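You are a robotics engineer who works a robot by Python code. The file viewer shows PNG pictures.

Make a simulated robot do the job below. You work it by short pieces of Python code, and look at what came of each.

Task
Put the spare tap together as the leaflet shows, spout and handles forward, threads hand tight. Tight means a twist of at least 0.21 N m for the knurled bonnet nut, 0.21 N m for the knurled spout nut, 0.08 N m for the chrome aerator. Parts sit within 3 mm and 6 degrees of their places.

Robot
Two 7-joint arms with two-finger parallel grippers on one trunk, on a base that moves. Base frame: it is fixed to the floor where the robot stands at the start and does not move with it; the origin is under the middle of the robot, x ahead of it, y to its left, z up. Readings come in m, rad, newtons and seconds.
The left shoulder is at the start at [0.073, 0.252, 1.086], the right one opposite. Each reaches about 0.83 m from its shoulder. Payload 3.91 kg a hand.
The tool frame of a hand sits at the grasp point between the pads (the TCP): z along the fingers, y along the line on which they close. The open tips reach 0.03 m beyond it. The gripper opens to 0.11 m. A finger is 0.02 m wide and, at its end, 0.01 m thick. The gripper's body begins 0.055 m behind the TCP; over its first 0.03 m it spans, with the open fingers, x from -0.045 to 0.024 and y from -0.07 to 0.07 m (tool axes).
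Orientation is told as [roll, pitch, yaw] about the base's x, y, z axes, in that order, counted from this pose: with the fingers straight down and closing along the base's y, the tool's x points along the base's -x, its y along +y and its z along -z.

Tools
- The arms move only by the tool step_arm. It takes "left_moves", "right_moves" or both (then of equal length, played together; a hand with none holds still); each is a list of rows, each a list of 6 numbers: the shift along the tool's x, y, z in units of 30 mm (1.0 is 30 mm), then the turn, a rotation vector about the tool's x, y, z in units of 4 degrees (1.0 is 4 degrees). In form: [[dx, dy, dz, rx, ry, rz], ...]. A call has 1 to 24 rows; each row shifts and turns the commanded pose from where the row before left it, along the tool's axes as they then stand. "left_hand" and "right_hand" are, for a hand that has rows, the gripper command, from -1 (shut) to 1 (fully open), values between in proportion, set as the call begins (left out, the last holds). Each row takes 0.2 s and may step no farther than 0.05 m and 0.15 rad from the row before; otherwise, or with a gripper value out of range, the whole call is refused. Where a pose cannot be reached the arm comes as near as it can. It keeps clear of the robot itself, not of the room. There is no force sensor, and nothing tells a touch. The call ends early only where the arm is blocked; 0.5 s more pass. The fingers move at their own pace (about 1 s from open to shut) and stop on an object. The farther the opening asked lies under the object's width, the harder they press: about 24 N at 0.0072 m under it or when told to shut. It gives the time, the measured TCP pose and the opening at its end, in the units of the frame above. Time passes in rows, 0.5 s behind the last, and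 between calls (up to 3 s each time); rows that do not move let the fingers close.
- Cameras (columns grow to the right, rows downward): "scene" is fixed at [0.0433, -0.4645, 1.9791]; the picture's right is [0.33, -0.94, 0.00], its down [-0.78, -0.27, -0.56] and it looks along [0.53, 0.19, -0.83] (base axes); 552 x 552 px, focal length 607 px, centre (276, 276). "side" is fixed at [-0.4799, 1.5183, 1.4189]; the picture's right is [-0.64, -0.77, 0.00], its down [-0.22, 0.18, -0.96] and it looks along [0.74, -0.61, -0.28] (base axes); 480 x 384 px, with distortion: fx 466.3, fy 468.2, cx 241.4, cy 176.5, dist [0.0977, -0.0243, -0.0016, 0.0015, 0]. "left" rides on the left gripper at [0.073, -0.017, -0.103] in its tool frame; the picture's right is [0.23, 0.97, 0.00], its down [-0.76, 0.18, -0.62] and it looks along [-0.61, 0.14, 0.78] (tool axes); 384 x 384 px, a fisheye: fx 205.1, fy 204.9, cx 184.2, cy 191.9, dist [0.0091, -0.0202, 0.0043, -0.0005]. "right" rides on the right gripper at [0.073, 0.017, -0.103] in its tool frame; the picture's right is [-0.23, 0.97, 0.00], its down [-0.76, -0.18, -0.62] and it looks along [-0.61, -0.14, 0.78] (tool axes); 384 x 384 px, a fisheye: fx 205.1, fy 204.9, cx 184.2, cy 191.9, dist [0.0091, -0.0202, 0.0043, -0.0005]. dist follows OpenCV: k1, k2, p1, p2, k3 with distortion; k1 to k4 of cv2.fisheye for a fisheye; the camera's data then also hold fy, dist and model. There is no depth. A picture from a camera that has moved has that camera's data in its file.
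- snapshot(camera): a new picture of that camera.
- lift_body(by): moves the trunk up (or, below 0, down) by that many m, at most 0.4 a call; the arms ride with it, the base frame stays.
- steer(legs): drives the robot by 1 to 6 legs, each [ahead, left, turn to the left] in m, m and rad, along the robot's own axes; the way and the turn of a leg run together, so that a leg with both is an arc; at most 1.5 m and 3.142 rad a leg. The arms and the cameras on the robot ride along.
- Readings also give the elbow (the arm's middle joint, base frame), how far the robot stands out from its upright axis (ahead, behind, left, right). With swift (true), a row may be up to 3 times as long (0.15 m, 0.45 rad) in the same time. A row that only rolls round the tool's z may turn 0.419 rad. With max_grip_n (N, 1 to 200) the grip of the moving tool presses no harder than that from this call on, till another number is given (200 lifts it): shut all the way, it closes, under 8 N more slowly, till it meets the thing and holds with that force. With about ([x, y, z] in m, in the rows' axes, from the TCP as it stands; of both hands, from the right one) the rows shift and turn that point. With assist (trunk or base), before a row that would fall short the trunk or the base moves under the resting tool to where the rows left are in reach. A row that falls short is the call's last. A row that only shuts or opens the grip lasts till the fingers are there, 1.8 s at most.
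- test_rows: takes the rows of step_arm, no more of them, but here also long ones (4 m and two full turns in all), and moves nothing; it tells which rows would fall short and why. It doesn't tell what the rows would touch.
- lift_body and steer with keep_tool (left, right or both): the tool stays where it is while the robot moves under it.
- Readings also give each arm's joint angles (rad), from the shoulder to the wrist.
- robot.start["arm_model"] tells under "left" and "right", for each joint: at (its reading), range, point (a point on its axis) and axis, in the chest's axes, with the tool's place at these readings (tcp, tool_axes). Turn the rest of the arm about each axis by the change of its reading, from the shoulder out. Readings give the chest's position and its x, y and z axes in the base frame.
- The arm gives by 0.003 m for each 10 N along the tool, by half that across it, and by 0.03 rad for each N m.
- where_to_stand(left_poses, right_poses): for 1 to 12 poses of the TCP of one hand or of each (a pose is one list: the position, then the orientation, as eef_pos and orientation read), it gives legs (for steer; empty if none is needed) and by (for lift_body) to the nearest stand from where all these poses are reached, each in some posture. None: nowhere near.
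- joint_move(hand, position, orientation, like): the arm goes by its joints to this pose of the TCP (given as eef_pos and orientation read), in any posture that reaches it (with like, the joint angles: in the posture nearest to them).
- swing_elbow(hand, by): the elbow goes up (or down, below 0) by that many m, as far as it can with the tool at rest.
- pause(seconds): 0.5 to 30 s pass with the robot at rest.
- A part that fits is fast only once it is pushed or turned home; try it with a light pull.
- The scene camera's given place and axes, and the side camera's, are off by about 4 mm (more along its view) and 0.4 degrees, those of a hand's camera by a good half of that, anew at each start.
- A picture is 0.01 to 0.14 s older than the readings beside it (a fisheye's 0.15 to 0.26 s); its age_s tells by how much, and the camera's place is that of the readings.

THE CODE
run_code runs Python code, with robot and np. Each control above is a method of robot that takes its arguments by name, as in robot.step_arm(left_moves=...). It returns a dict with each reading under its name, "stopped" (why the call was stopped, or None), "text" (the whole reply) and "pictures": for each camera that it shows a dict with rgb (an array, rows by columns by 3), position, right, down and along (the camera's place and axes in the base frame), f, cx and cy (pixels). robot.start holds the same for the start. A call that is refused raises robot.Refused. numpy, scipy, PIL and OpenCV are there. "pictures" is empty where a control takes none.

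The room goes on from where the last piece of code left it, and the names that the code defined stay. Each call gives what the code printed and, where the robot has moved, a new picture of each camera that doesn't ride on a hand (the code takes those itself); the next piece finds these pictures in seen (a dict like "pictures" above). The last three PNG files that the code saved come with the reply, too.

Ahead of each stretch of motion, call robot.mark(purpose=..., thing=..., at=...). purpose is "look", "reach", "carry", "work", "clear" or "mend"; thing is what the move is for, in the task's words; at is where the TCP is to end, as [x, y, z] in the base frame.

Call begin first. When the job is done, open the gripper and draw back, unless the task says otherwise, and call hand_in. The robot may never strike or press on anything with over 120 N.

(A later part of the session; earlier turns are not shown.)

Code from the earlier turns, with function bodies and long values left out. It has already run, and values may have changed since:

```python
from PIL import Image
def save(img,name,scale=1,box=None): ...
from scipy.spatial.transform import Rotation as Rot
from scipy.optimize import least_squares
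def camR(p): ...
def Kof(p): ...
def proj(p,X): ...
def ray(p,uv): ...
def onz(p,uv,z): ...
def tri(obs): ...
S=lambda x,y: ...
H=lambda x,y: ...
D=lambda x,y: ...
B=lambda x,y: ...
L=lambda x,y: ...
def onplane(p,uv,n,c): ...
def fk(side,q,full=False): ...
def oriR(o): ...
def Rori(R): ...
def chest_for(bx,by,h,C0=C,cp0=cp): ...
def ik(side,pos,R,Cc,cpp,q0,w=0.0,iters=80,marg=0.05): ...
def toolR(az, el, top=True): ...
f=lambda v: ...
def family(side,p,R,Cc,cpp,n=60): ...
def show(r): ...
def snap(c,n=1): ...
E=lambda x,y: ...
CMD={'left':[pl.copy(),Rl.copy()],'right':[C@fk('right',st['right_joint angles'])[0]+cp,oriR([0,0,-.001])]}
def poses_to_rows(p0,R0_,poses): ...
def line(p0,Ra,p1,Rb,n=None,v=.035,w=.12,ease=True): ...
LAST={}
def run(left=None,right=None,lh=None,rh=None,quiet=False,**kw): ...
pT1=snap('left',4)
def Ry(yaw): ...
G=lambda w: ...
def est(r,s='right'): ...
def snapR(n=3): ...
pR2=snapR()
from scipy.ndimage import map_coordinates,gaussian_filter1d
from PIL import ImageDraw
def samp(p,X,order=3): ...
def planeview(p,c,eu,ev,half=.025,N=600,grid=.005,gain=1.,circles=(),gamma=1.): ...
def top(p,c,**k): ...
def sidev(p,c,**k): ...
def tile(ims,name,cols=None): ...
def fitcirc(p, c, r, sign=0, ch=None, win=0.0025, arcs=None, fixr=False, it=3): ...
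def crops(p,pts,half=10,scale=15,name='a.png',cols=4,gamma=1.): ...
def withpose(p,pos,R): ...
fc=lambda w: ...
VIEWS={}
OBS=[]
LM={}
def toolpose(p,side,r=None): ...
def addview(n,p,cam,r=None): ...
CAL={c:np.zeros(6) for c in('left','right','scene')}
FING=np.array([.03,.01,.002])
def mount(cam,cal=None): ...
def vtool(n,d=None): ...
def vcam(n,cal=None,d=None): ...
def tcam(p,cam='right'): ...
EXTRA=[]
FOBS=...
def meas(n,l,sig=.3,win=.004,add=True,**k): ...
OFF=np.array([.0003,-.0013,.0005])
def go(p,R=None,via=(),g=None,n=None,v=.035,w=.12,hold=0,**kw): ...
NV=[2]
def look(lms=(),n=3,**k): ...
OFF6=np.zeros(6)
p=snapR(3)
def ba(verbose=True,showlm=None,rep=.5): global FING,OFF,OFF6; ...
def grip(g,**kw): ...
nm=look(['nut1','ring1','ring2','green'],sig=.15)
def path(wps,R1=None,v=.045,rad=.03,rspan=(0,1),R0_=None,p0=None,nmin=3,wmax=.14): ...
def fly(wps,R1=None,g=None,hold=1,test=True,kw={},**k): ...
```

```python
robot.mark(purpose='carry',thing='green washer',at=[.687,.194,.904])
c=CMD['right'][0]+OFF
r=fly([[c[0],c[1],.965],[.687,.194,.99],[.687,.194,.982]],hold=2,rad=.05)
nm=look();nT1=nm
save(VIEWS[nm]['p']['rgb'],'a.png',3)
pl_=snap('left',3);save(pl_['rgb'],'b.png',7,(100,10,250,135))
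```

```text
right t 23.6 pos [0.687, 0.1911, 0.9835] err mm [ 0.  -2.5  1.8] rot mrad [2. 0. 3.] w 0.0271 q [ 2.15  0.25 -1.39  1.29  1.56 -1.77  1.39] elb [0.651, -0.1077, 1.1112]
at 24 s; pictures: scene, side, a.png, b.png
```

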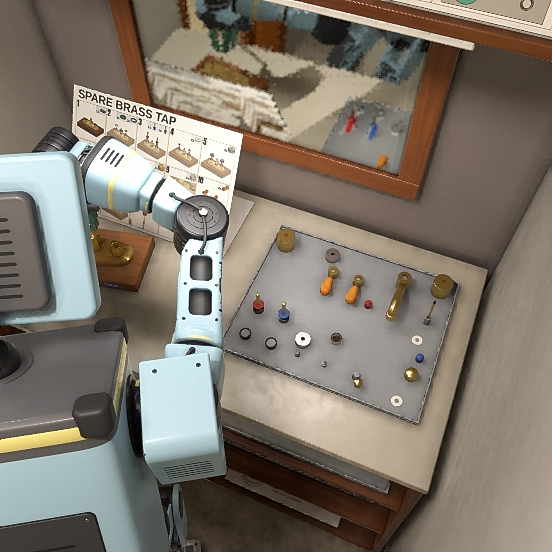

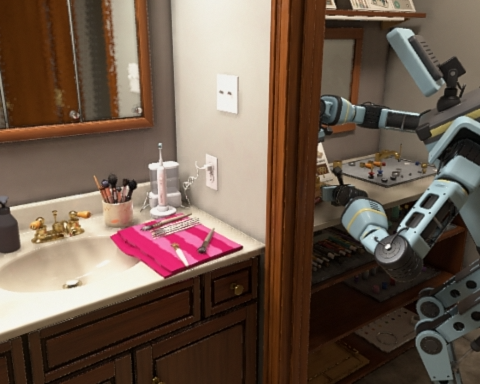

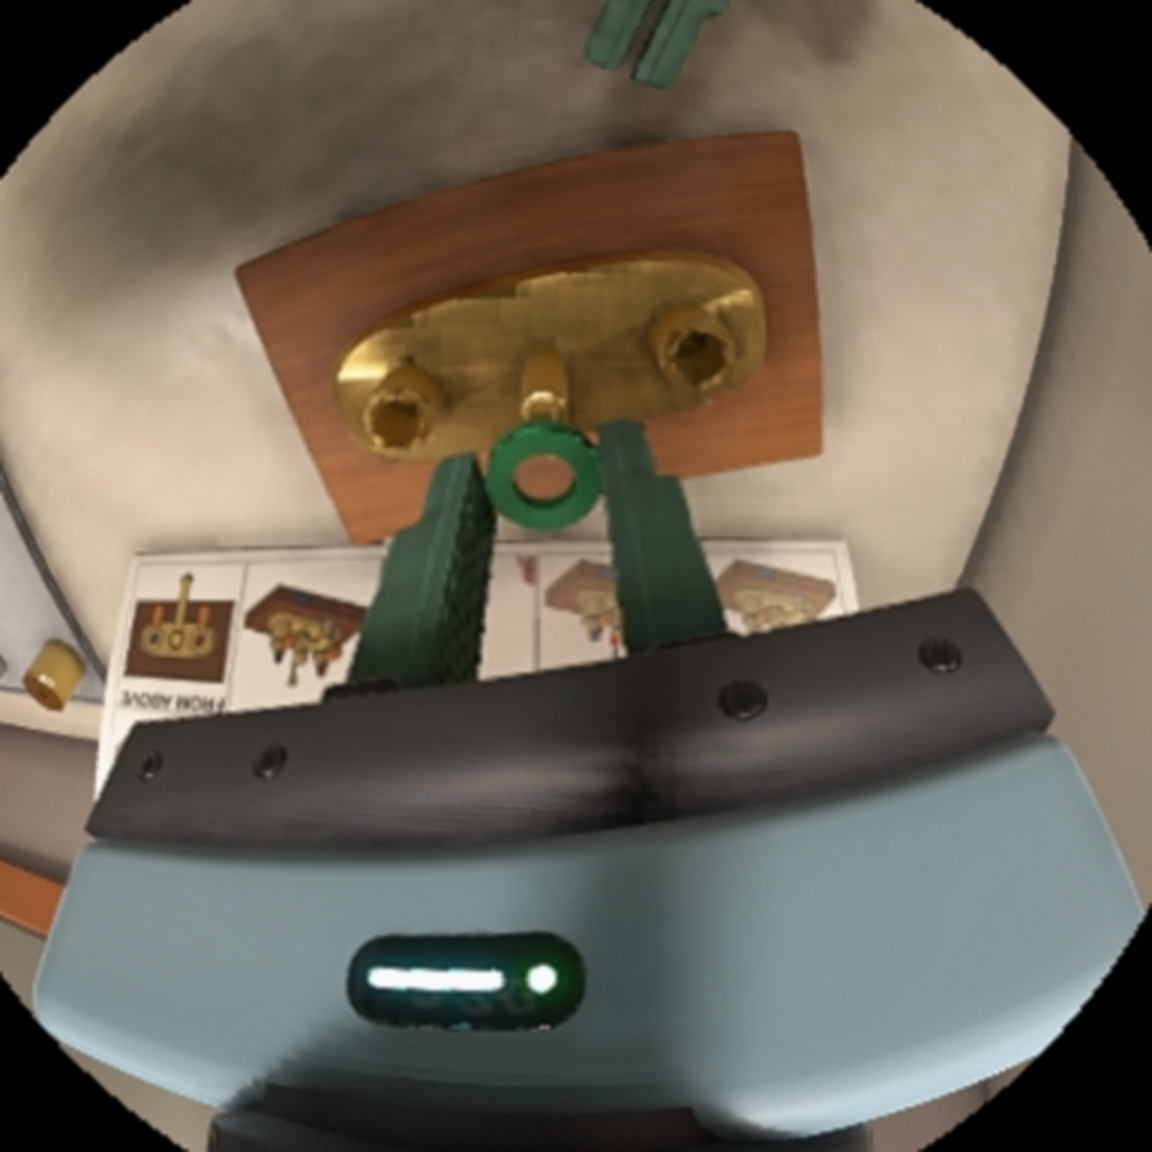

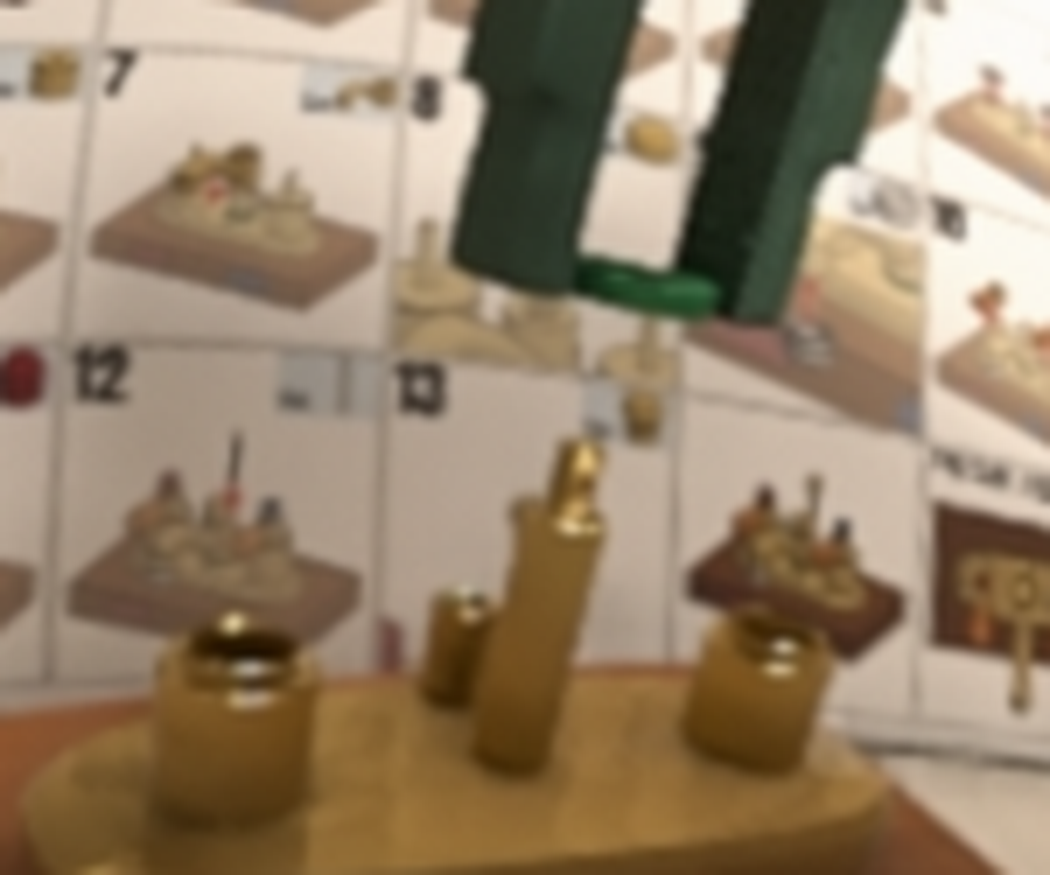

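```python
# ---------- edge-model fitting ----------
TH=dict(bx=.689,by=.1945,psi=.15,bz=.851,ba=.07,bb=.11,pu=0.,pv=0.,pr=.0068,pz=.917,sr=.0036,sz=.928,hu=0.,hv=.05,cu=0.,cv=-.05,kr=.012,kz=.893,dz=.872,ir=.0075,iz=.897,gu=.024,gv=0.,gr=.006,gz=.893)
def tapxy(t,u,v): c,s=np.cos(t['psi']),np.sin(t['psi']);return np.array([t['bx']+c*u-s*v,t['by']+s*u+c*v])
def AX(k): return lambda t: tapxy(t,t[k+'u'],t[k+'v'])
def val(t,x): return t[x] if isinstance(x,str) else (x(t) if callable(x) else x)
def f_edge(i,n=16,a=.06,b=.94,z='bz'):
    def f(t,cam,tool):
        q=[(-1,-1),(-1,1),(1,1),(1,-1)];A=np.r_[tapxy(t,q[i][0]*t['ba'],q[i][1]*t['bb']),val(t,z)];j=(i+1)%4;Bq=np.r_[tapxy(t,q[j][0]*t['ba'],q[j][1]*t['bb']),val(t,z)]
        s=np.linspace(a,b,n)[:,None];return A+(Bq-A)*s,np.tile(Bq-A,(n,1))
    return f
def f_cyl(xy,r,z0,z1,n=5,sides=(1,-1),intool=False):
    def f(t,cam,tool):
        c=np.array(val(t,xy));R_=val(t,r);o=cam if not intool else tool[1].T@(cam-tool[0])
        d=o[:2]-c;Ld=np.linalg.norm(d);d=d/Ld;nn=np.array([-d[1],d[0]]);k=R_/Ld;zs=np.linspace(val(t,z0),val(t,z1),n)
        Pn=np.vstack([np.c_[np.tile(c+R_*(k*d+s*np.sqrt(1-k*k)*nn),(n,1)),zs] for s in sides]);Tn=np.vstack([np.tile([0,0,float(s)],(n,1)) for s in sides])
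        return (Pn,Tn) if not intool else (Pn@tool[1].T+tool[0],Tn@tool[1].T)
    return f
def f_circ(xy,r,z,arcs=((0,360),),step=15,intool=False):
    # arcs in degrees, 0 = towards the camera
    a0=np.radians(np.concatenate([np.arange(u,v+(0 if v-u>=360 else 1e-6),step) for u,v in arcs]))
    def f(t,cam,tool):
        c=np.array(val(t,xy));o=cam if not intool else tool[1].T@(cam-tool[0]);a=a0+np.arctan2(o[1]-c[1],o[0]-c[0])
        Pn=np.c_[c+val(t,r)*np.c_[np.cos(a),np.sin(a)],np.full(len(a),val(t,z))];Tn=np.c_[-np.sin(a),np.cos(a),0*a]
        return (Pn,Tn) if not intool else (Pn@tool[1].T+tool[0],Tn@tool[1].T)
    return f
def ctx(n,cal=None,D=None):
    D=D or {};v=VIEWS[n];c=vcam(n,None if cal is None else cal[v['cam']],D.get(n))
    m=n if v['cam']=='right' else v.get('mate');return c,(vtool(m,D.get(m)) if m else None)
def feat_uv(n,f,t=None):
    c,tool=ctx(n);Pn,Tn=f(t or TH,c['position'],tool);uv=proj(c,Pn);d=proj(c,Pn+Tn/np.linalg.norm(Tn,axis=1)[:,None]*1e-4)-uv;d/=np.linalg.norm(d,axis=1)[:,None]
    return uv,np.c_[d[:,1],-d[:,0]]
def findedge(n,f,win=2.5,gmin=3.,nogreen=True,ch=None,sign=0):
    uv,nr=feat_uv(n,f);p=VIEWS[n]['p']
    if 'spl' not in p:
        from scipy.ndimage import spline_filter
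        p['spl']=[spline_filter(p['rgb'][...,c].astype(float),3,mode='nearest') for c in range(3)]
    t=np.arange(-win-1.5,win+1.51,.125);Q=uv[:,None,:]+t[None,:,None]*nr[:,None,:]-.5
    I=np.stack([map_coordinates(s,[Q[...,1],Q[...,0]],order=3,mode='nearest',prefilter=False) for s in p['spl']],-1)
    dI=gaussian_filter1d(I,3,axis=1,order=1,mode='nearest')*8
    g=np.linalg.norm(dI,axis=2) if ch is None else (np.abs(dI@np.array(ch,float)) if sign==0 else sign*(dI@np.array(ch,float)))
    pk=np.zeros_like(g,bool);pk[:,1:-1]=(g[:,1:-1]>=g[:,:-2])&(g[:,1:-1]>g[:,2:]);sc_=np.where(pk&(np.abs(t)<=win),g*np.exp(-.5*(t/win)**2),-1)
    j=np.clip(sc_.argmax(1),1,len(t)-2);i=np.arange(len(uv));den=np.minimum(g[i,j-1]-2*g[i,j]+g[i,j+1],-1e-9)
    off=t[j]+np.clip(.5*(g[i,j-1]-g[i,j+1])/den,-1,1)*.125;ok=(sc_[i,j]>0)&(g[i,j]>gmin)
    if nogreen: ok&=~((I[...,1]>I[...,0]*1.08+2).any(1))
    if VIEWS[n]['cam']!='scene':
        ok&=np.hypot(uv[:,0]-184,uv[:,1]-192)<212
        if VIEWS[n]['cam']=='right': ok&=uv[:,1]<np.interp(uv[:,0],[30,45,160,260,325,350],[275,238,224,208,193,236])-3
        else: ok&=uv[:,1]<np.interp(uv[:,0],[27,50,150,230,313,330],[230,193,214,226,235,272])-3
    return uv+off[:,None]*nr,nr,ok
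CALP=None
def fit(items,free,views=(),calfree=False,iters=3,win=2.5,verbose=True,prior=None,vs_sig=None):
    # items: (view, feature, sigma_px, options); free: name -> prior sigma
    names=list(free);t0={k:(prior or {}).get(k,TH[k]) for k in names};views=list(views);cal0=np.r_[CAL['left'],CAL['right']] if CALP is None else CALP[0]
    for it in range(iters):
        M=[findedge(n,f,win=max(1.5,o.get('win',win)*(.7**it)),**{k:v for k,v in o.items() if k!='win'}) for n,f,s,o in items]
        x0=np.r_[[TH[k] for k in names],np.concatenate([VIEWS[n]['d'] for n in views]) if views else [],np.r_[CAL['left'],CAL['right']] if calfree else []]
        def un(x):
            t=dict(TH);t.update(zip(names,x));k=len(names);Dd={n:x[k+6*i:k+6*i+6] for i,n in enumerate(views)}
            cal=dict(CAL)
            if calfree: cal['left'],cal['right']=x[-12:-6],x[-6:]
            return t,Dd,cal
        def F(x,rep=False):
            t,Dd,cal=un(x);res=[];cc={}
            for (n,f,s,o),(m,nr,ok) in zip(items,M):
                if n not in cc: cc[n]=ctx(n,cal,Dd)
                c,tool=cc[n];e=((proj(c,f(t,c['position'],tool)[0])-m)*nr).sum(1)[ok];res.append(e/s)
                if rep: rep.append(f'{n}:{ok.sum()}/{np.median(np.abs(e)) if ok.any() else 0:.2f}')
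            res=np.concatenate(res);res=np.sign(res)*np.sqrt(2.25*np.log1p(res**2/2.25))
            pr=[[(t[k]-t0[k])/free[k] for k in names]]+[Dd[n]/np.array(vs_sig or VIEWS[n].get('loose',[.0006]*3+[.001]*3)) for n in views]
            if calfree: pr.append(CALP[1]@(x[-12:]-cal0))
            return np.concatenate([res]+pr)
        s_=least_squares(F,x0,x_scale=1e-3,max_nfev=8,ftol=1e-4)
        t,Dd,cal=un(s_.x);TH.update({k:float(t[k]) for k in names});CAL.update(cal)
        for n in views: VIEWS[n]['d']=Dd[n]
    sd_=np.sqrt(np.diag(np.linalg.pinv(s_.jac.T@s_.jac)))
    if verbose:
        rep=[''];F(s_.x,rep);print(' '.join(rep));print({k:f'{TH[k]*1000:.1f}±{sd_[i]*1000:.1f}' for i,k in enumerate(names)})
        for n in views: print(n,np.round(VIEWS[n]['d']*1000,1))
        if calfree: print('cal',np.round(CAL['left']*1000,1),np.round(CAL['right']*1000,1),np.round(sd_[-6:]*1000,1))
    global LASTFIT;LASTFIT=(items,M)
def overlay(n,box,scale,feats=None,gamma=1.):
    p=VIEWS[n]['p'];im=Image.fromarray((255*(p['rgb']/255.)**gamma).astype(np.uint8)).crop(box);im=im.resize((im.width*scale,im.height*scale),Image.BICUBIC);d=ImageDraw.Draw(im)
    its=[(it[1],m) for it,m in zip(*LASTFIT) if it[0]==n] if feats is None else [(f,None) for f in feats]
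    for f,m in its:
        for q in (feat_uv(n,f)[0]-box[:2])*scale: d.ellipse([q[0]-1.5,q[1]-1.5,q[0]+1.5,q[1]+1.5],fill=(255,0,0))
        if m is not None:
            for q in (m[0][m[2]]-box[:2])*scale: d.ellipse([q[0]-1,q[1]-1,q[0]+1,q[1]+1],fill=(0,255,255))
    return im
def addleft(mate=None,n=3):
    p=snap('left',n);nm='L'+(mate[1:] if mate else str(p['id'])+'x');addview(nm,p,'left');VIEWS[nm]['tp'],VIEWS[nm]['tR']=vtool(LREF[0]);VIEWS[nm]['mate']=mate;return nm
LREF=['L1']
addview('L7',pl_,'left',LAST);VIEWS['L7']['mate']='R7'
print(nT1,[tri([(vcam('R7'),a),(vcam('L7'),b)]) for a,b in [((236/3,271/3),(784/3,456/3)),((796/3,130/3),(288/3,578/3)),((822/3,453/3),(221/3,353/3))]])
fe=[f_edge(i) for i in range(4)]+[f_cyl(AX('p'),'pr',.876,.912),f_cyl(AX('h'),'kr',.876,.89),f_cyl(AX('c'),'kr',.876,.89),f_circ(AX('h'),'ir','iz'),f_circ(AX('c'),'ir','iz')]
overlay('R7',(70,35,290,190),6,fe).save('a.png');overlay('L7',(65,60,275,215),6,fe).save('b.png')
```

```text
R7 [(array([0.6365, 0.0754, 0.8542]), array([0.8, 0.5, 1. , 0.2])), (array([0.6017, 0.2893, 0.8546]), array([1. , 0.4, 0.8, 0.3])), (array([0.7382, 0.3104, 0.8539]), array([0.4, 0.1, 0.3, 0.2]))]
at 24 s; pictures: a.png, b.png
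```

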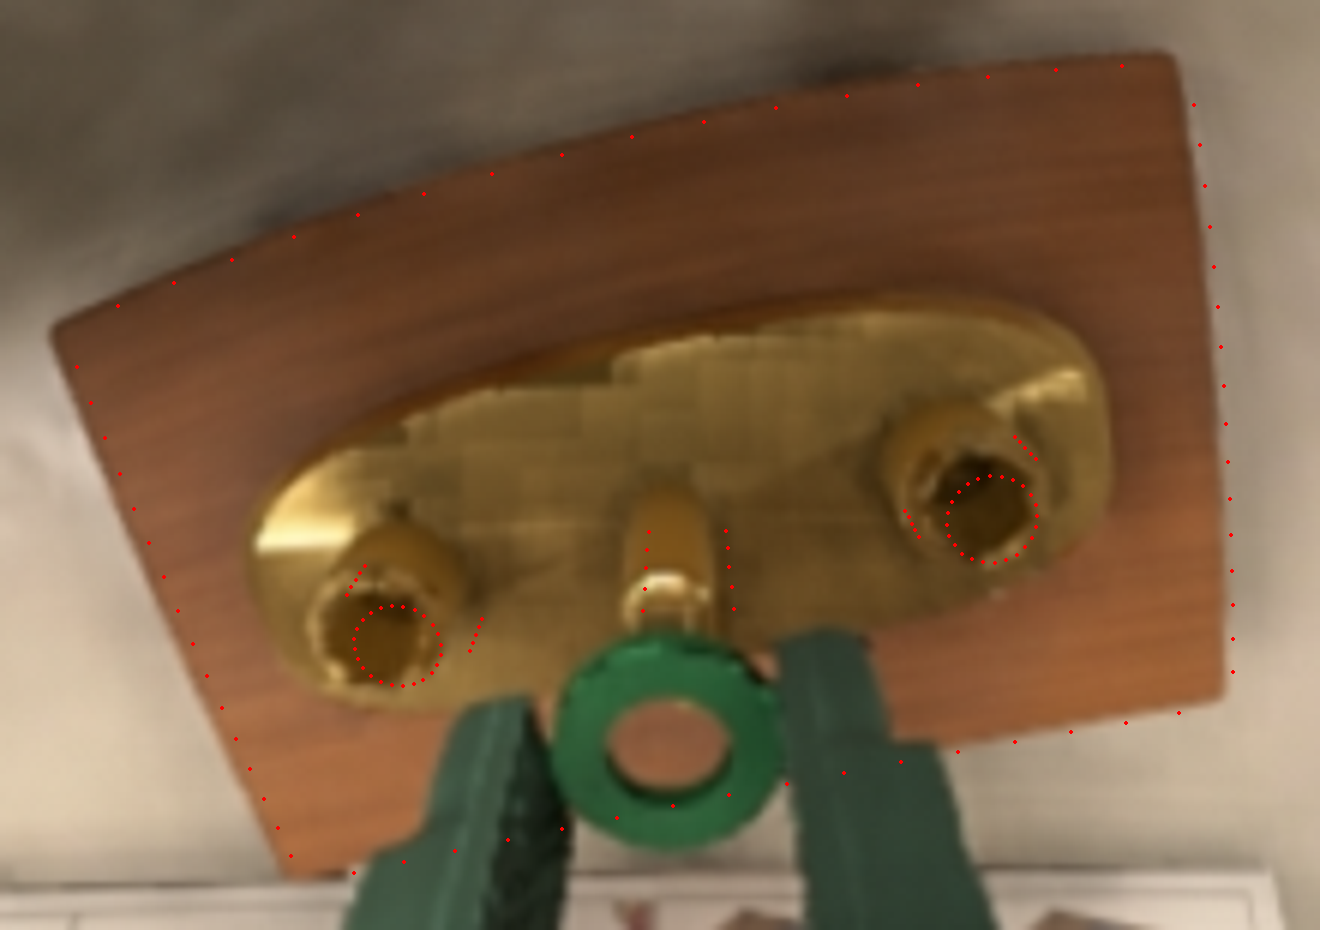

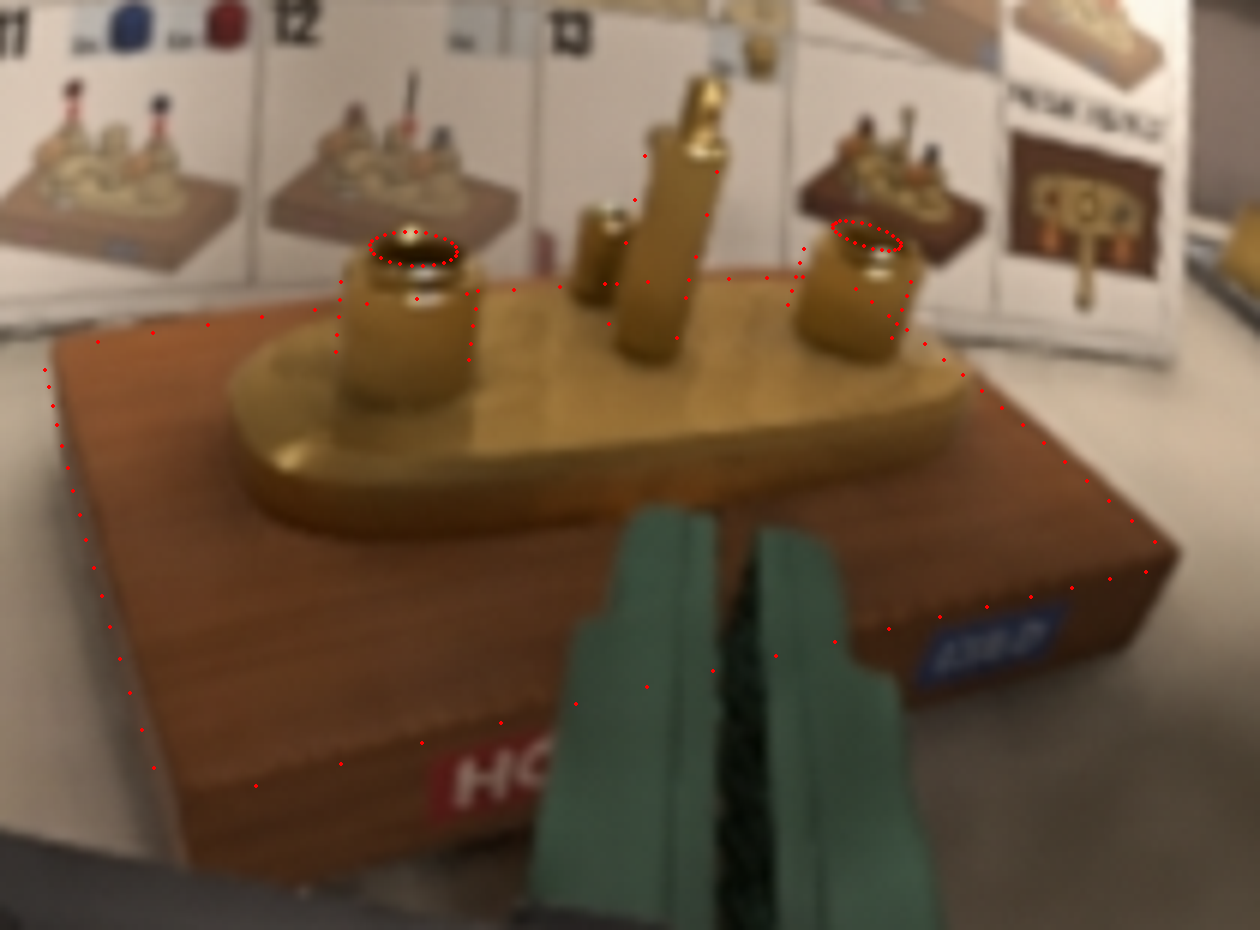

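```python
Sg=np.diag(np.r_[[.0018]*3,[.003]*3,[.0005,.0003,.0007],[.0019,.0019,.0015]]**2)
# right mount: keep the fingertips' picture position tight (position and rotation errors cancel there)
def calprior():
    x0=np.r_[CAL['left'],CAL['right']]
    def g(x):
        c=withpose(pR2,*mount('right',x[6:]));return proj(c,[[sx*FING[1],sy*(w+FING[2])/2,FING[0]] for w,sx,sy,_ in FOBS]).ravel()/.4
    J=np.stack([(g(x0+1e-5*e)-g(x0))/1e-5 for e in np.eye(12)],1)
    Hh=J.T@J+np.diag(1/np.r_[[.002]*3,[.0035]*3,[.002]*3,[.002]*3]**2)
    return x0,np.linalg.cholesky(Hh).T
CALP=calprior()
TH.update(bx=.6874,by=.1929,bz=.854,psi=.161,dz=.874,kz=.894,iz=.897,wx=-.0005,wy=0.,wr=.014,wi=.0075,wt=.0272,wb=.030)
def f_fin(w,sx,sy,z0=.012,z1=.027,n=5):
    def f(t,cam,tool):
        Pn=np.c_[np.full(n,sx*FING[1]),np.full(n,sy*(w+FING[2])/2),np.linspace(z0,z1,n)];return Pn@tool[1].T+tool[0],np.tile(tool[1][:,2],(n,1))
    return f
W=lambda t:np.array([t['wx'],t['wy']])
NG=dict(nogreen=False)
RED=dict(ch=[1,-.3,-.7])
def tapR(n): return [(n,f_edge(i),.3,RED) for i in range(4)]
def tapL(n): return [(n,f_edge(0),.5,{}),(n,f_edge(1,a=.4,n=10),.4,RED),(n,f_edge(2,a=.03,b=.17,n=4),.4,RED),(n,f_edge(2,a=.33,b=.46,n=4),.4,RED),(n,f_edge(2,a=.62,b=.72,n=3),.4,RED),(n,f_edge(3,a=.25,n=10),.4,RED)]
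it=tapR('R7')+tapL('L7')
fit(it,dict(bx=.003,by=.003,psi=.02,bz=.003,ba=.001,bb=.001),['R7','L7'],win=3)
it+=[('L7',f_cyl(AX('p'),'pr',.897,.913),.25,{}),('L7',f_cyl(AX('h'),'kr',.885,.891,n=3),.3,{}),('L7',f_cyl(AX('c'),'kr',.885,.891,n=3),.3,{}),
     ('R7',f_cyl(AX('p'),'pr',.885,.912),.3,{}),('R7',f_circ(AX('h'),'ir','iz'),.5,dict(ch=[1,1,1])),('R7',f_circ(AX('c'),'ir','iz'),.5,dict(ch=[1,1,1])),
     ('R7',f_circ(W,'wr','wb',[(-60,60)],intool=True),.25,NG),('R7',f_circ(W,'wr','wt',[(130,230)],intool=True),.25,NG),('R7',f_circ(W,'wi','wt',[(-70,70)],intool=True),.25,NG),('R7',f_circ(W,'wi','wb',[(120,240)],intool=True),.25,NG),
     ('L7',f_circ(W,'wr','wb',[(-20,20)],step=10,intool=True),.3,NG),('L7',f_circ(W,'wr','wt',[(160,200)],step=10,intool=True),.3,NG),
     ('L7',f_fin(.0272,1,1),.3,NG),('L7',f_fin(.0272,-1,-1),.3,NG)]
fit(it,dict(bx=.003,by=.003,psi=.02,bz=.003,ba=.001,bb=.001,pu=.002,pv=.001,pr=.001,hu=.002,hv=.002,cu=.002,cv=.002,kr=.001,ir=.001,iz=.002,wx=.002,wy=.0005,wr=.0005,wi=.001,wt=.001,wb=.0007),['R7','L7'],calfree=True)
overlay('R7',(70,35,290,190),6).save('a.png');overlay('L7',(65,20,275,215),6).save('b.png')
print(vtool('R7')[0],AX('p')(TH))
```

```text
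R7:16/0.16 R7:16/0.08 R7:6/0.10 R7:16/0.09 L7:12/0.47 L7:10/0.08 L7:4/0.28 L7:1/0.84 L7:0/0.00 L7:10/0.30
{'bx': '687.4±0.7', 'by': '192.3±0.5', 'psi': '151.7±1.5', 'bz': '854.2±0.8', 'ba': '69.5±0.3', 'bb': '109.2±0.4'}
R7 [ 0.7  0.7  0.1  0.5 -0.1  0.1]
L7 [-0.7 -0.7 -0.1 -0.5  0.4 -0.4]
 R7:16/0.17 R7:16/0.08 R7:6/0.08 R7:16/0.09 L7:12/0.52 L7:10/0.13 L7:4/0.07 L7:1/0.99 L7:0/0.00 L7:10/0.21 L7:10/0.13 L7:6/0.06 L7:6/0.23 R7:10/0.43 R7:24/0.28 R7:23/0.38 R7:9/0.16 R7:7/0.13 R7:10/0.10 R7:9/0.08 L7:5/0.10 L7:5/0.01 L7:5/0.23 L7:5/0.44
{'bx': '687.2±0.7', 'by': '191.7±0.6', 'psi': '152.0±2.1', 'bz': '853.0±0.9', 'ba': '69.8±0.3', 'bb': '109.7±0.4', 'pu': '0.1±0.6', 'pv': '-0.1±0.3', 'pr': '6.9±0.1', 'hu': '-0.0±0.4', 'hv': '51.2±0.3', 'cu': '-0.1±0.4', 'cv': '-51.5±0.4', 'kr': '12.3±0.1', 'ir': '8.5±0.1', 'iz': '896.2±1.0', 'wx': '-0.0±0.3', 'wy': '-0.1±0.1', 'wr': '13.9±0.1', 'wi': '7.4±0.1', 'wt': '26.0±0.5', 'wb': '30.0±0.5'}
R7 [0.2 0.1 0.1 0.3 0.1 0.1]
L7 [-0.1 -0.   0.  -0.1  0.4 -0.1]
cal [ 0.1 -0.1 -2.   1.1 -4.8 -1.7] [-3.5  0.9  2.4 -4.   4.2  0.3] [0.3 0.3 0.4 1.6 1.8 1.5]
[0.6876 0.1921 0.983 ] [0.6873 0.1916]
at 24 s; pictures: a.png, b.png
```

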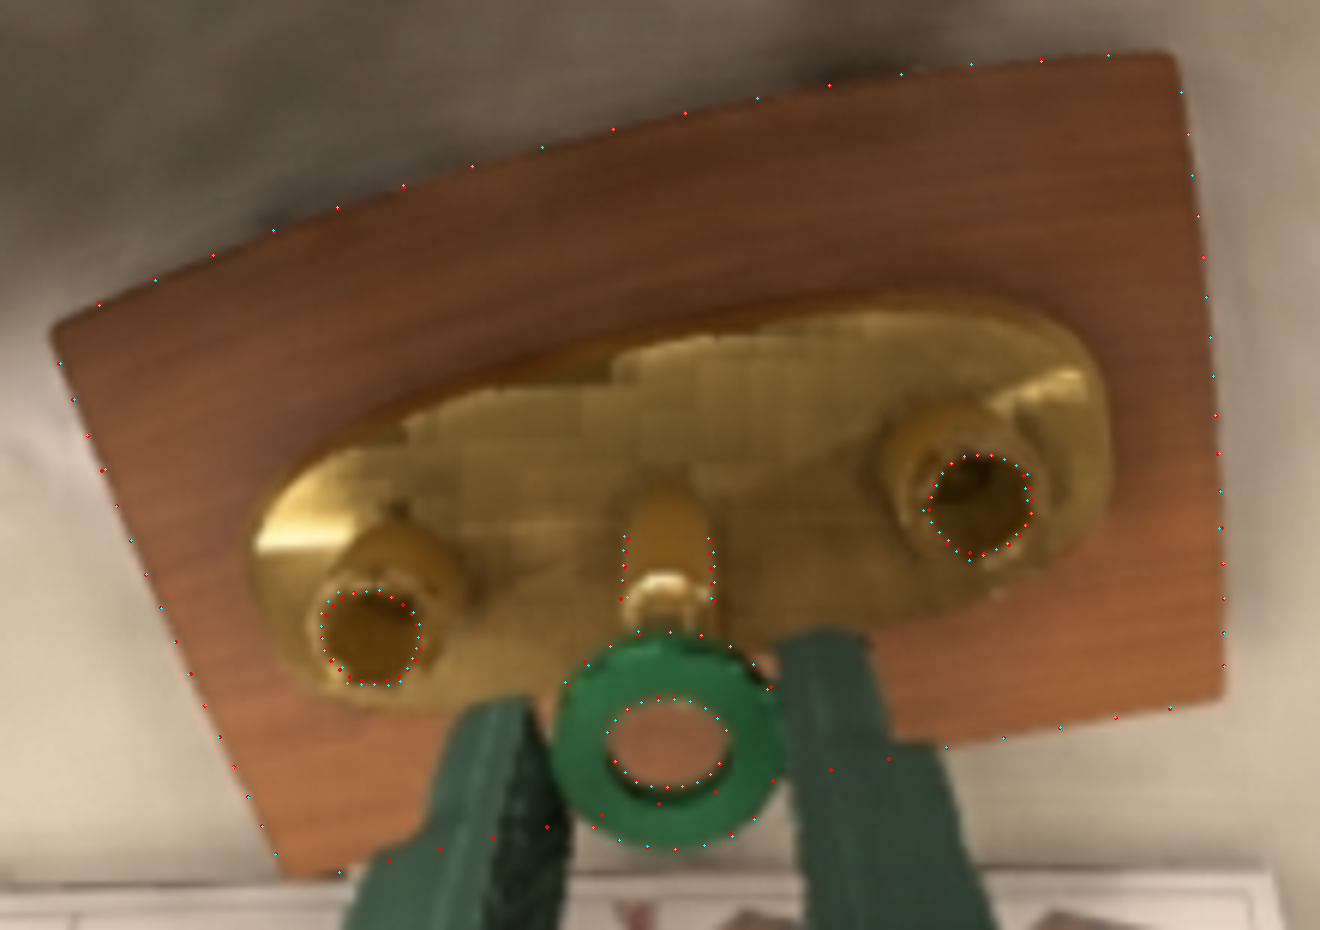

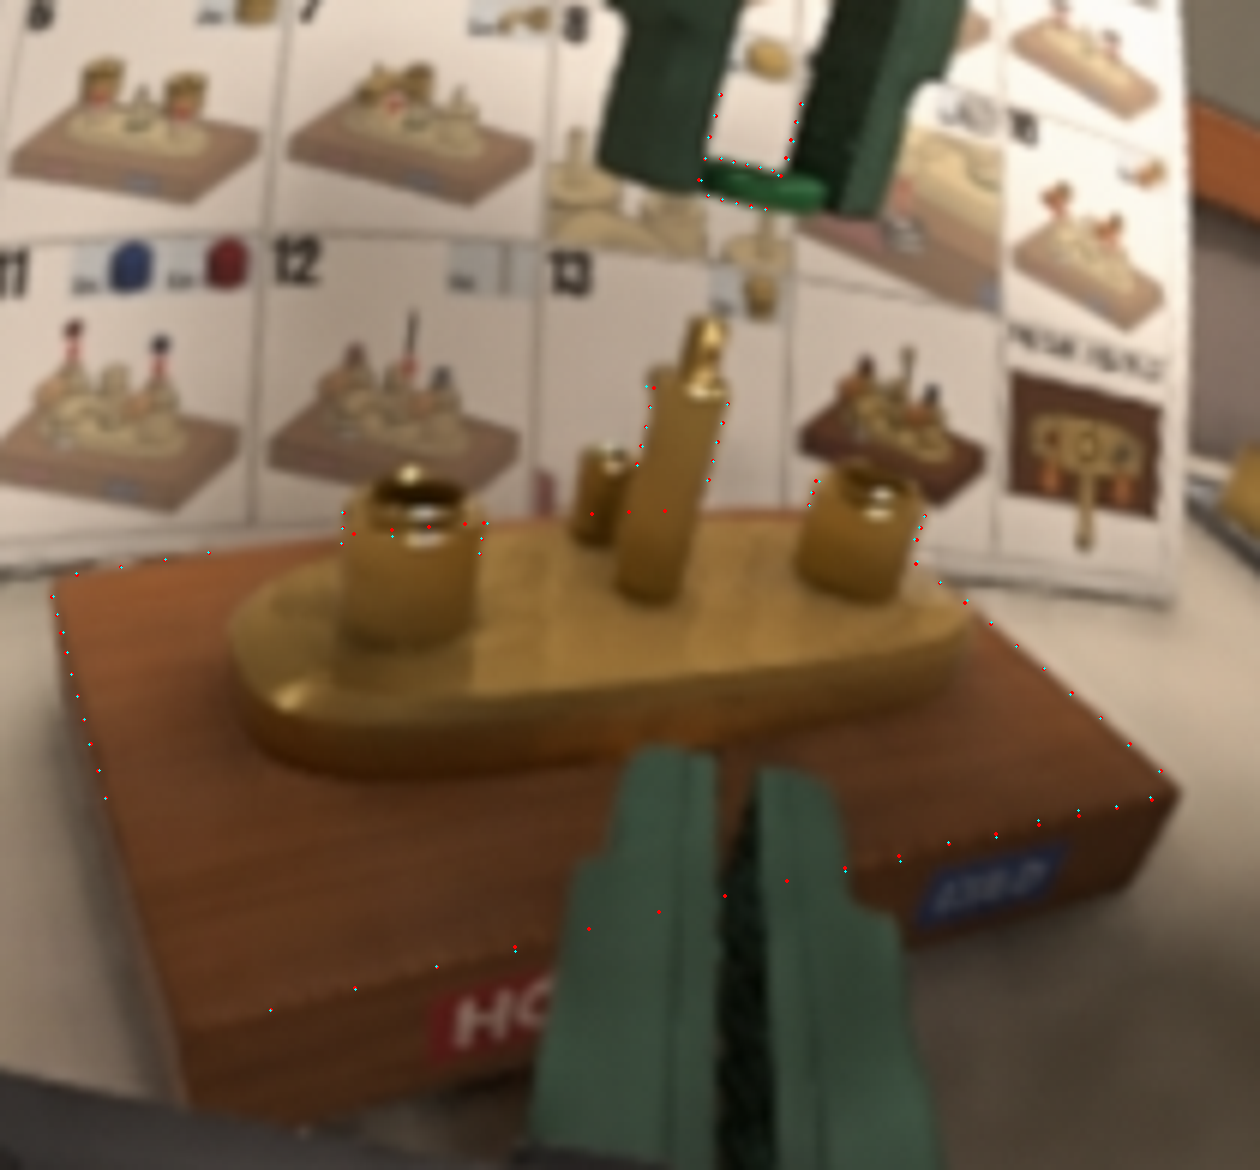

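```python
TH.update(pu=0,pv=0,hu=0,cu=0,hv=.0512,cv=-.0512)
def tapL(n): return [(n,f_edge(0,a=.04,b=.35,n=6),.5,{}),(n,f_edge(0,a=.75,n=5),.6,{}),(n,f_edge(1,a=.4,n=10),.4,RED),(n,f_edge(2,a=.03,b=.17,n=4),.4,RED),(n,f_edge(3,a=.25,n=10),.4,RED)]
def setoff(n):
    global OFF
    OFF=vtool(n)[0]-VIEWS[n]['p']['cmd'][0];return OFF
def inhand(n,x,y,z):
    tp,tR=vtool(n);return tp+tR@[x,y,z]
def locate(n,extra=(),free={},left=None,verbose=False,**k):
    fit(tapR(n)+(tapL(left) if left else [])+list(extra),free,[n]+([left] if left else []),verbose=verbose,**k)
    tp,tR=vtool(n);setoff(n);print(n,'tool',tp,'ori',np.round(Rori(tR)*1000,1),'d',np.round(VIEWS[n]['d']*1000,1),'off',np.round(OFF*1000,1));return tp,tR
setoff('R7');LREF=['L7']
post=AX('p')(TH)
r=go([post[0],post[1],.951],n=3,hold=2)
nm=look();ln=addleft(nm)
washR=lambda n:[(n,f_circ(W,'wr','wb',[(-60,60)],intool=True),.25,NG),(n,f_circ(W,'wr','wt',[(130,230)],intool=True),.25,NG)]
locate(nm,[(ln,f_cyl(AX('p'),'pr',.897,.909),.25,{})],left=ln)
print('washer-post mm',np.round((inhand(nm,TH['wx'],TH['wy'],TH['wb'])-np.r_[post,.917])*1000,1))
tile([overlay(nm,(140,105,230,195),7),overlay(ln,(135,50,225,140),7)],'a.png')
```

```text
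right t 24.7 pos [0.687, 0.1913, 0.951] err mm [ 0.5 -1.9  1.3] rot mrad [2. 0. 3.] w 0.0271 q [ 2.11  0.26 -1.42  1.32  1.54 -1.71  1.4 ] elb [0.6517, -0.1113, 1.0961]
R8 tool [0.6866 0.1921 0.9507] ori [  2.1   0.5 153.8] d [ 0.2  0.4  1.1  0.3 -0.1  0.7] off [ 0. -1.  1.]
washer-post mm [-0.6  0.4  3.7]
at 25 s; pictures: scene, side, a.png
```

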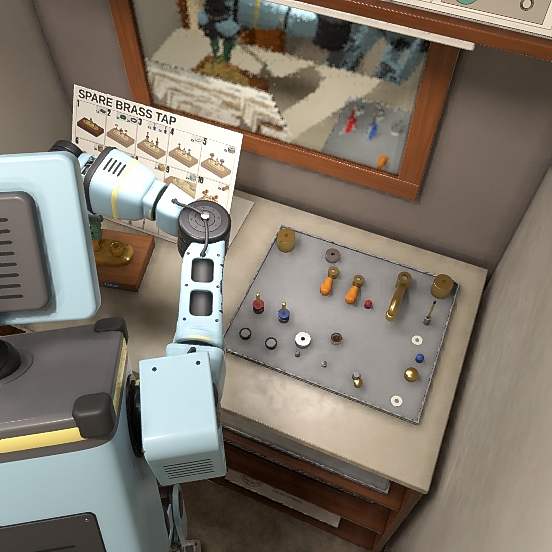

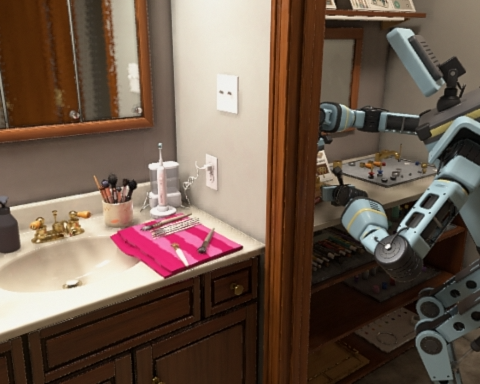

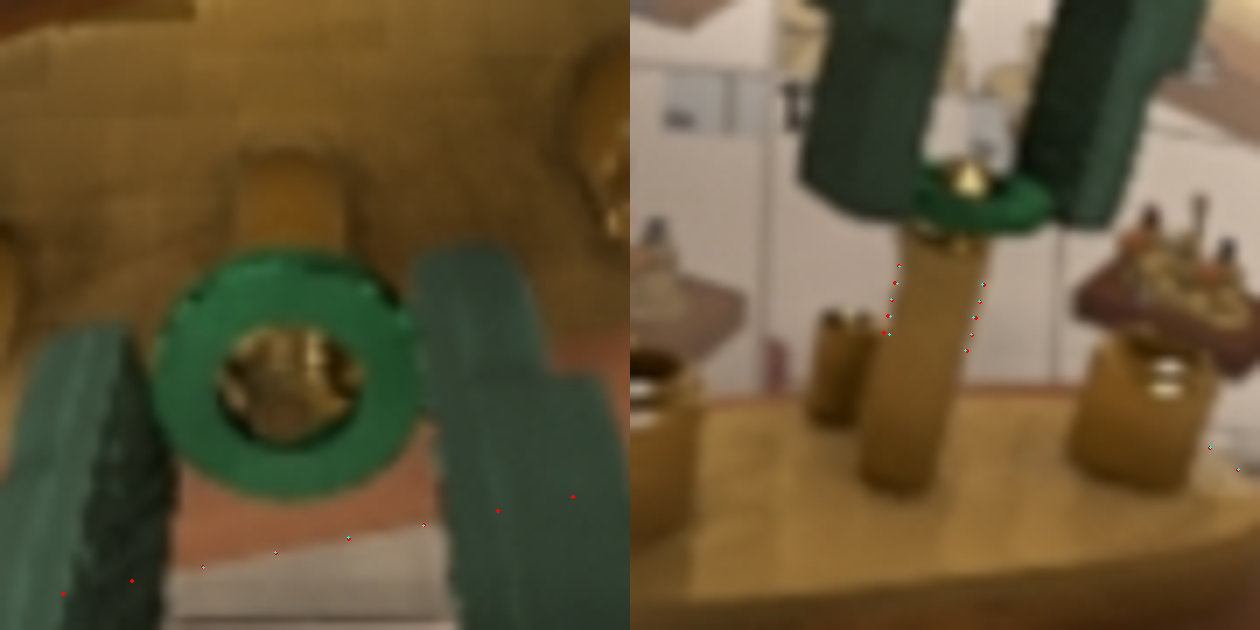

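```python
BR=dict(ch=[1,1,1])
fit([('L7',f_circ(AX('p'),'pr','dz',[(-50,50)]),.3,BR),('L7',f_circ(AX('h'),'kr','dz',[(-50,50)]),.3,BR),('L7',f_circ(AX('c'),'kr','dz',[(-50,50)]),.3,BR)],dict(dz=.003),win=3)
ps=path([[post[0],post[1],.9495],[post[0],post[1],.939]],v=.005,rad=.001);r=run(right=ps+ps[-1:]*2)
nm=look();ln=addleft(nm);locate(nm,left=ln)
print('washer-post mm',np.round((inhand(nm,TH['wx'],TH['wy'],TH['wb'])-np.r_[post,.917])*1000,1))
tile([overlay(nm,(140,105,230,195),7,[i[1] for i in washR(nm)]),overlay(ln,(135,50,225,140),7)],'a.png')
```

```text
L7:7/0.16 L7:7/0.64 L7:7/0.05
{'dz': '870.2±0.1'}
right t 26.0 pos [0.6881, 0.1928, 0.9388] err mm [1.  0.1 0.8] rot mrad [2. 0. 3.] w 0.0271 q [ 2.09  0.26 -1.43  1.32  1.53 -1.7   1.4 ] elb [0.6508, -0.1111, 1.0899]
R9 tool [0.6873 0.1913 0.9387] ori [  2.2   2.2 153.8] d [-0.7 -0.9  0.3 -0.1  0.1  0.6] off [ 0.1 -1.4  0.8]
washer-post mm [ 0.1 -0.4 -8.3]
at 26 s; pictures: scene, side, a.png
```

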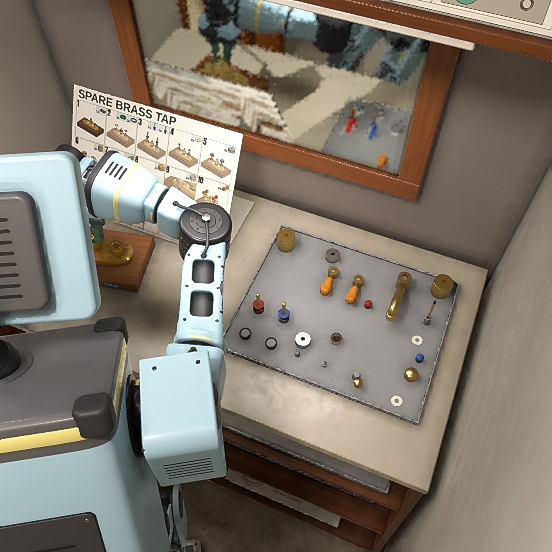

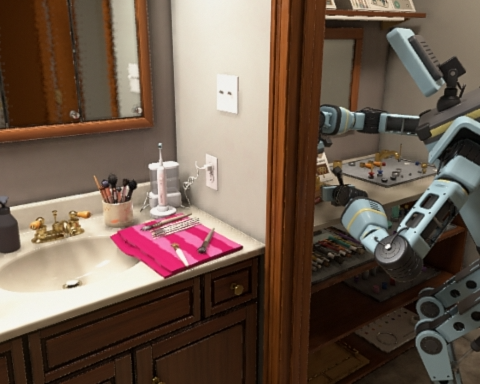

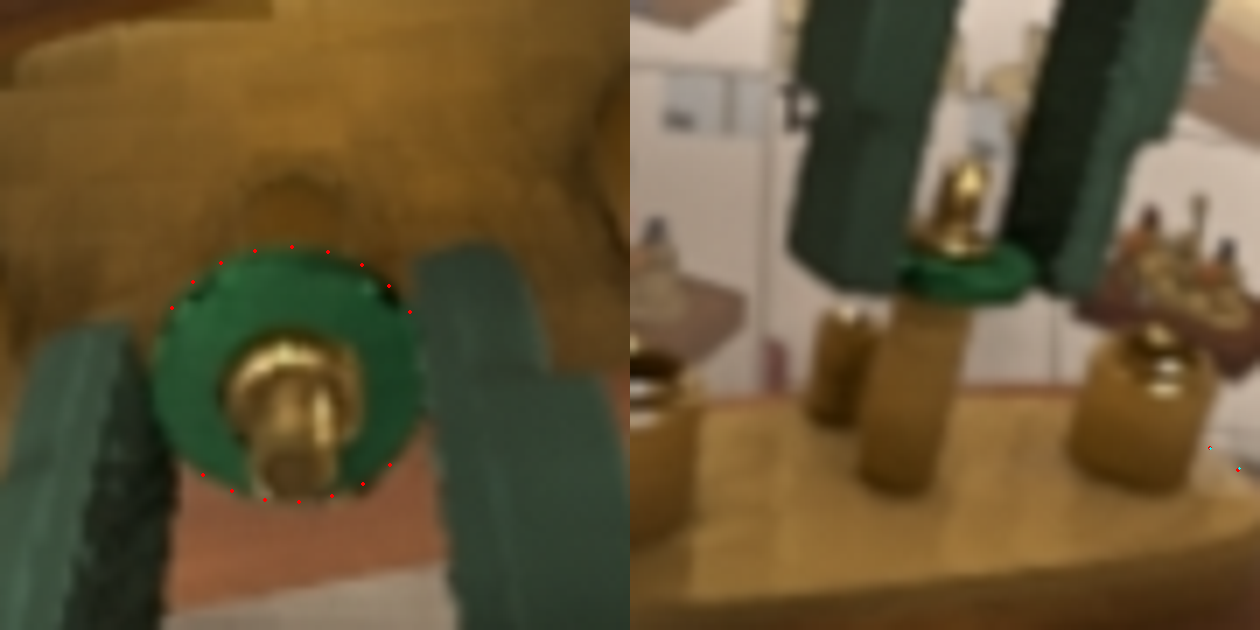

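```python
ps=path([[post[0],post[1],.904]],v=.012)
ps+=[(np.array([post[0],post[1],z])-OFF,CMD['right'][1]) for z in(.901,.899,.899,.899)];r=run(right=ps)
nm=look();ln=addleft(nm);locate(nm,left=ln)
print('washer-post mm',np.round((inhand(nm,TH['wx'],TH['wy'],TH['wb'])-np.r_[post,TH['dz']])*1000,1))
tile([overlay(nm,(140,105,230,195),7,[i[1] for i in washR(nm)]),overlay(ln,(135,50,225,140),7)],'a.png')
```

```text
right t 28.0 pos [0.688, 0.1924, 0.9019] err mm [ 1.  -0.7  3.7] rot mrad [0. 0. 3.] w 0.0271 q [ 2.06  0.27 -1.48  1.33  1.51 -1.64  1.4 ] elb [0.6523, -0.1125, 1.0722]
R10 tool [0.6874 0.1917 0.9007] ori [ -0.    0.9 153.2] d [-0.6 -0.7 -0.   0.1 -0.1  0.9] off [ 0.4 -1.3  2.5]
washer-post mm [ 0.3 -0.   0.5]
at 28 s; pictures: scene, side, a.png
```

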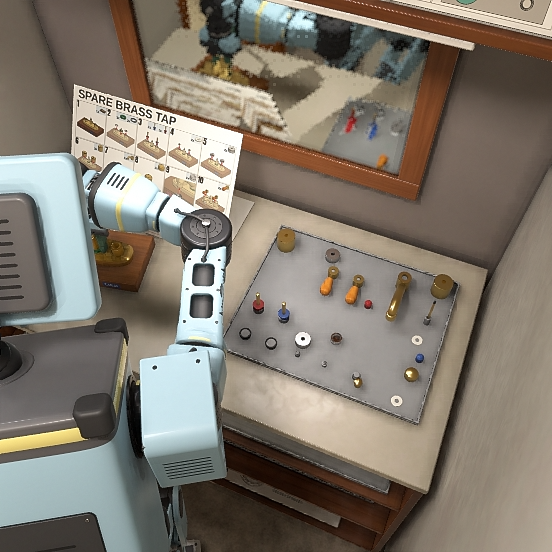

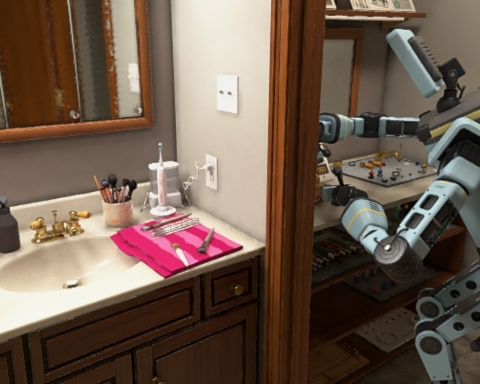

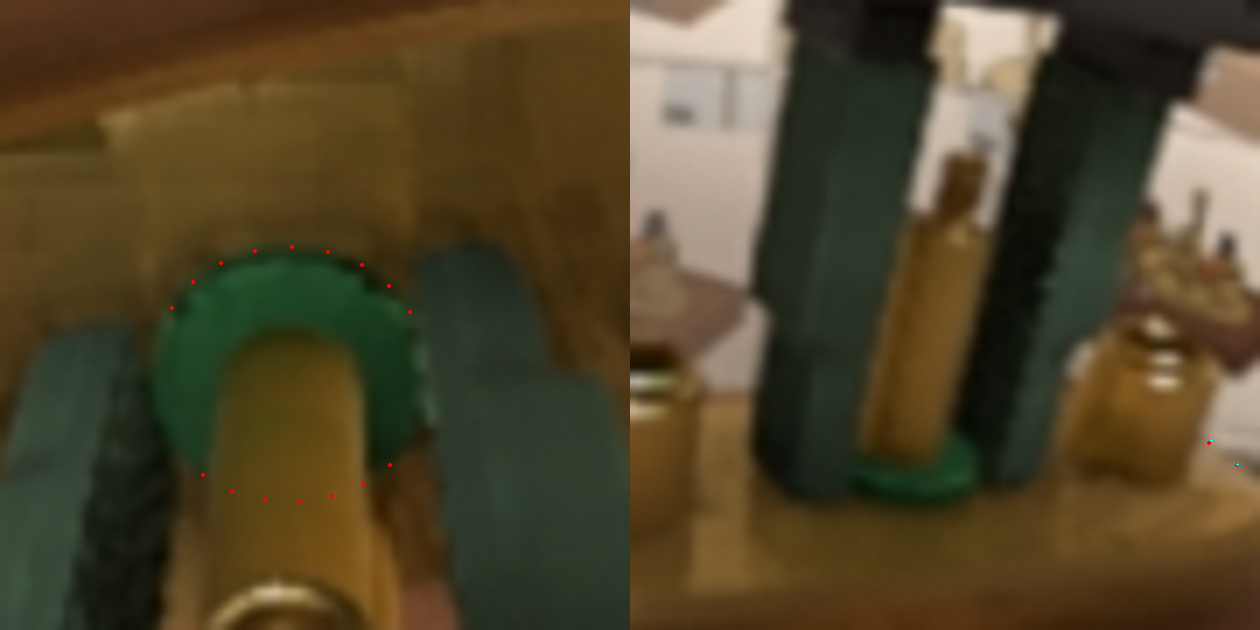

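```python
TH['dz']=.8707;OFF=np.array([.0003,-.0012,.0008]);OFFT=OFF.copy();OFFM=np.array([0,.0003,.0004])
def leave(wps,g,R1=None,wait=2,hold=2,offend=None,**k):
    global OFF
    # let go, then go on along the waypoints (true coordinates); the offset blends to offend at the last ones
    o0=OFF.copy();o1=o0 if offend is None else np.array(offend)
    wps=[np.array(wps[0])-o0+o1]+list(wps[1:]);OFF=o1.copy()
    ps=[tuple(CMD['right'])]*wait+path(wps,R1,**k);ps+=ps[-1:]*hold
    for i in range(0,len(ps),24):
        t=robot.test_rows(right_moves=poses_to_rows(*CMD['right'],ps[i:i+24]))['text']
        if 'every row is in reach' not in t: print(t);raise Exception('reach')
        r=run(right=ps[i:i+24],rh=g if i==0 else None)
        if r['stopped']: break
    return r
robot.mark(purpose='reach',thing='black O-ring',at=[.610,-.1965,.865])
r1=LM['ring1']
r=leave([[post[0],post[1],.995],[r1[0]+.01,r1[1]+.02,.96],[r1[0],r1[1],.888]],G(.037),offend=OFFM,rad=.04)
nm=look(['ring1'],sig=.15)
save(VIEWS[nm]['p']['rgb'],'a.png',3)
tile([sidev(vcam('R5'),LM['ring1'],half=.018,gamma=.6),sidev(vcam('R5'),LM['ring2'],half=.018,gamma=.6),sidev(vcam(nm),LM['ring1'],half=.018,gamma=.6),sidev(vcam(nm),LM['ring2'],half=.018,gamma=.6)],'b.png',2)
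pl_=snap('left',3);save(pl_['rgb'],'c.png',7,(100,40,250,145))
```

```text
right t 32.4 pos [0.6093, -0.1996, 0.8892] err mm [-0.7 -2.8  1.6] rot mrad [0. 0. 3.] w 0.0374 q [ 1.87  1.56 -1.36  2.45  1.55 -1.56  1.23] elb [0.5255, -0.494, 1.0821]
R11 ring1 [ 0.6095 -0.1971  0.8389] 0.0094 0.18 d [-0.5 -0.6]
at 32 s; pictures: scene, side, a.png, b.png, c.png
```

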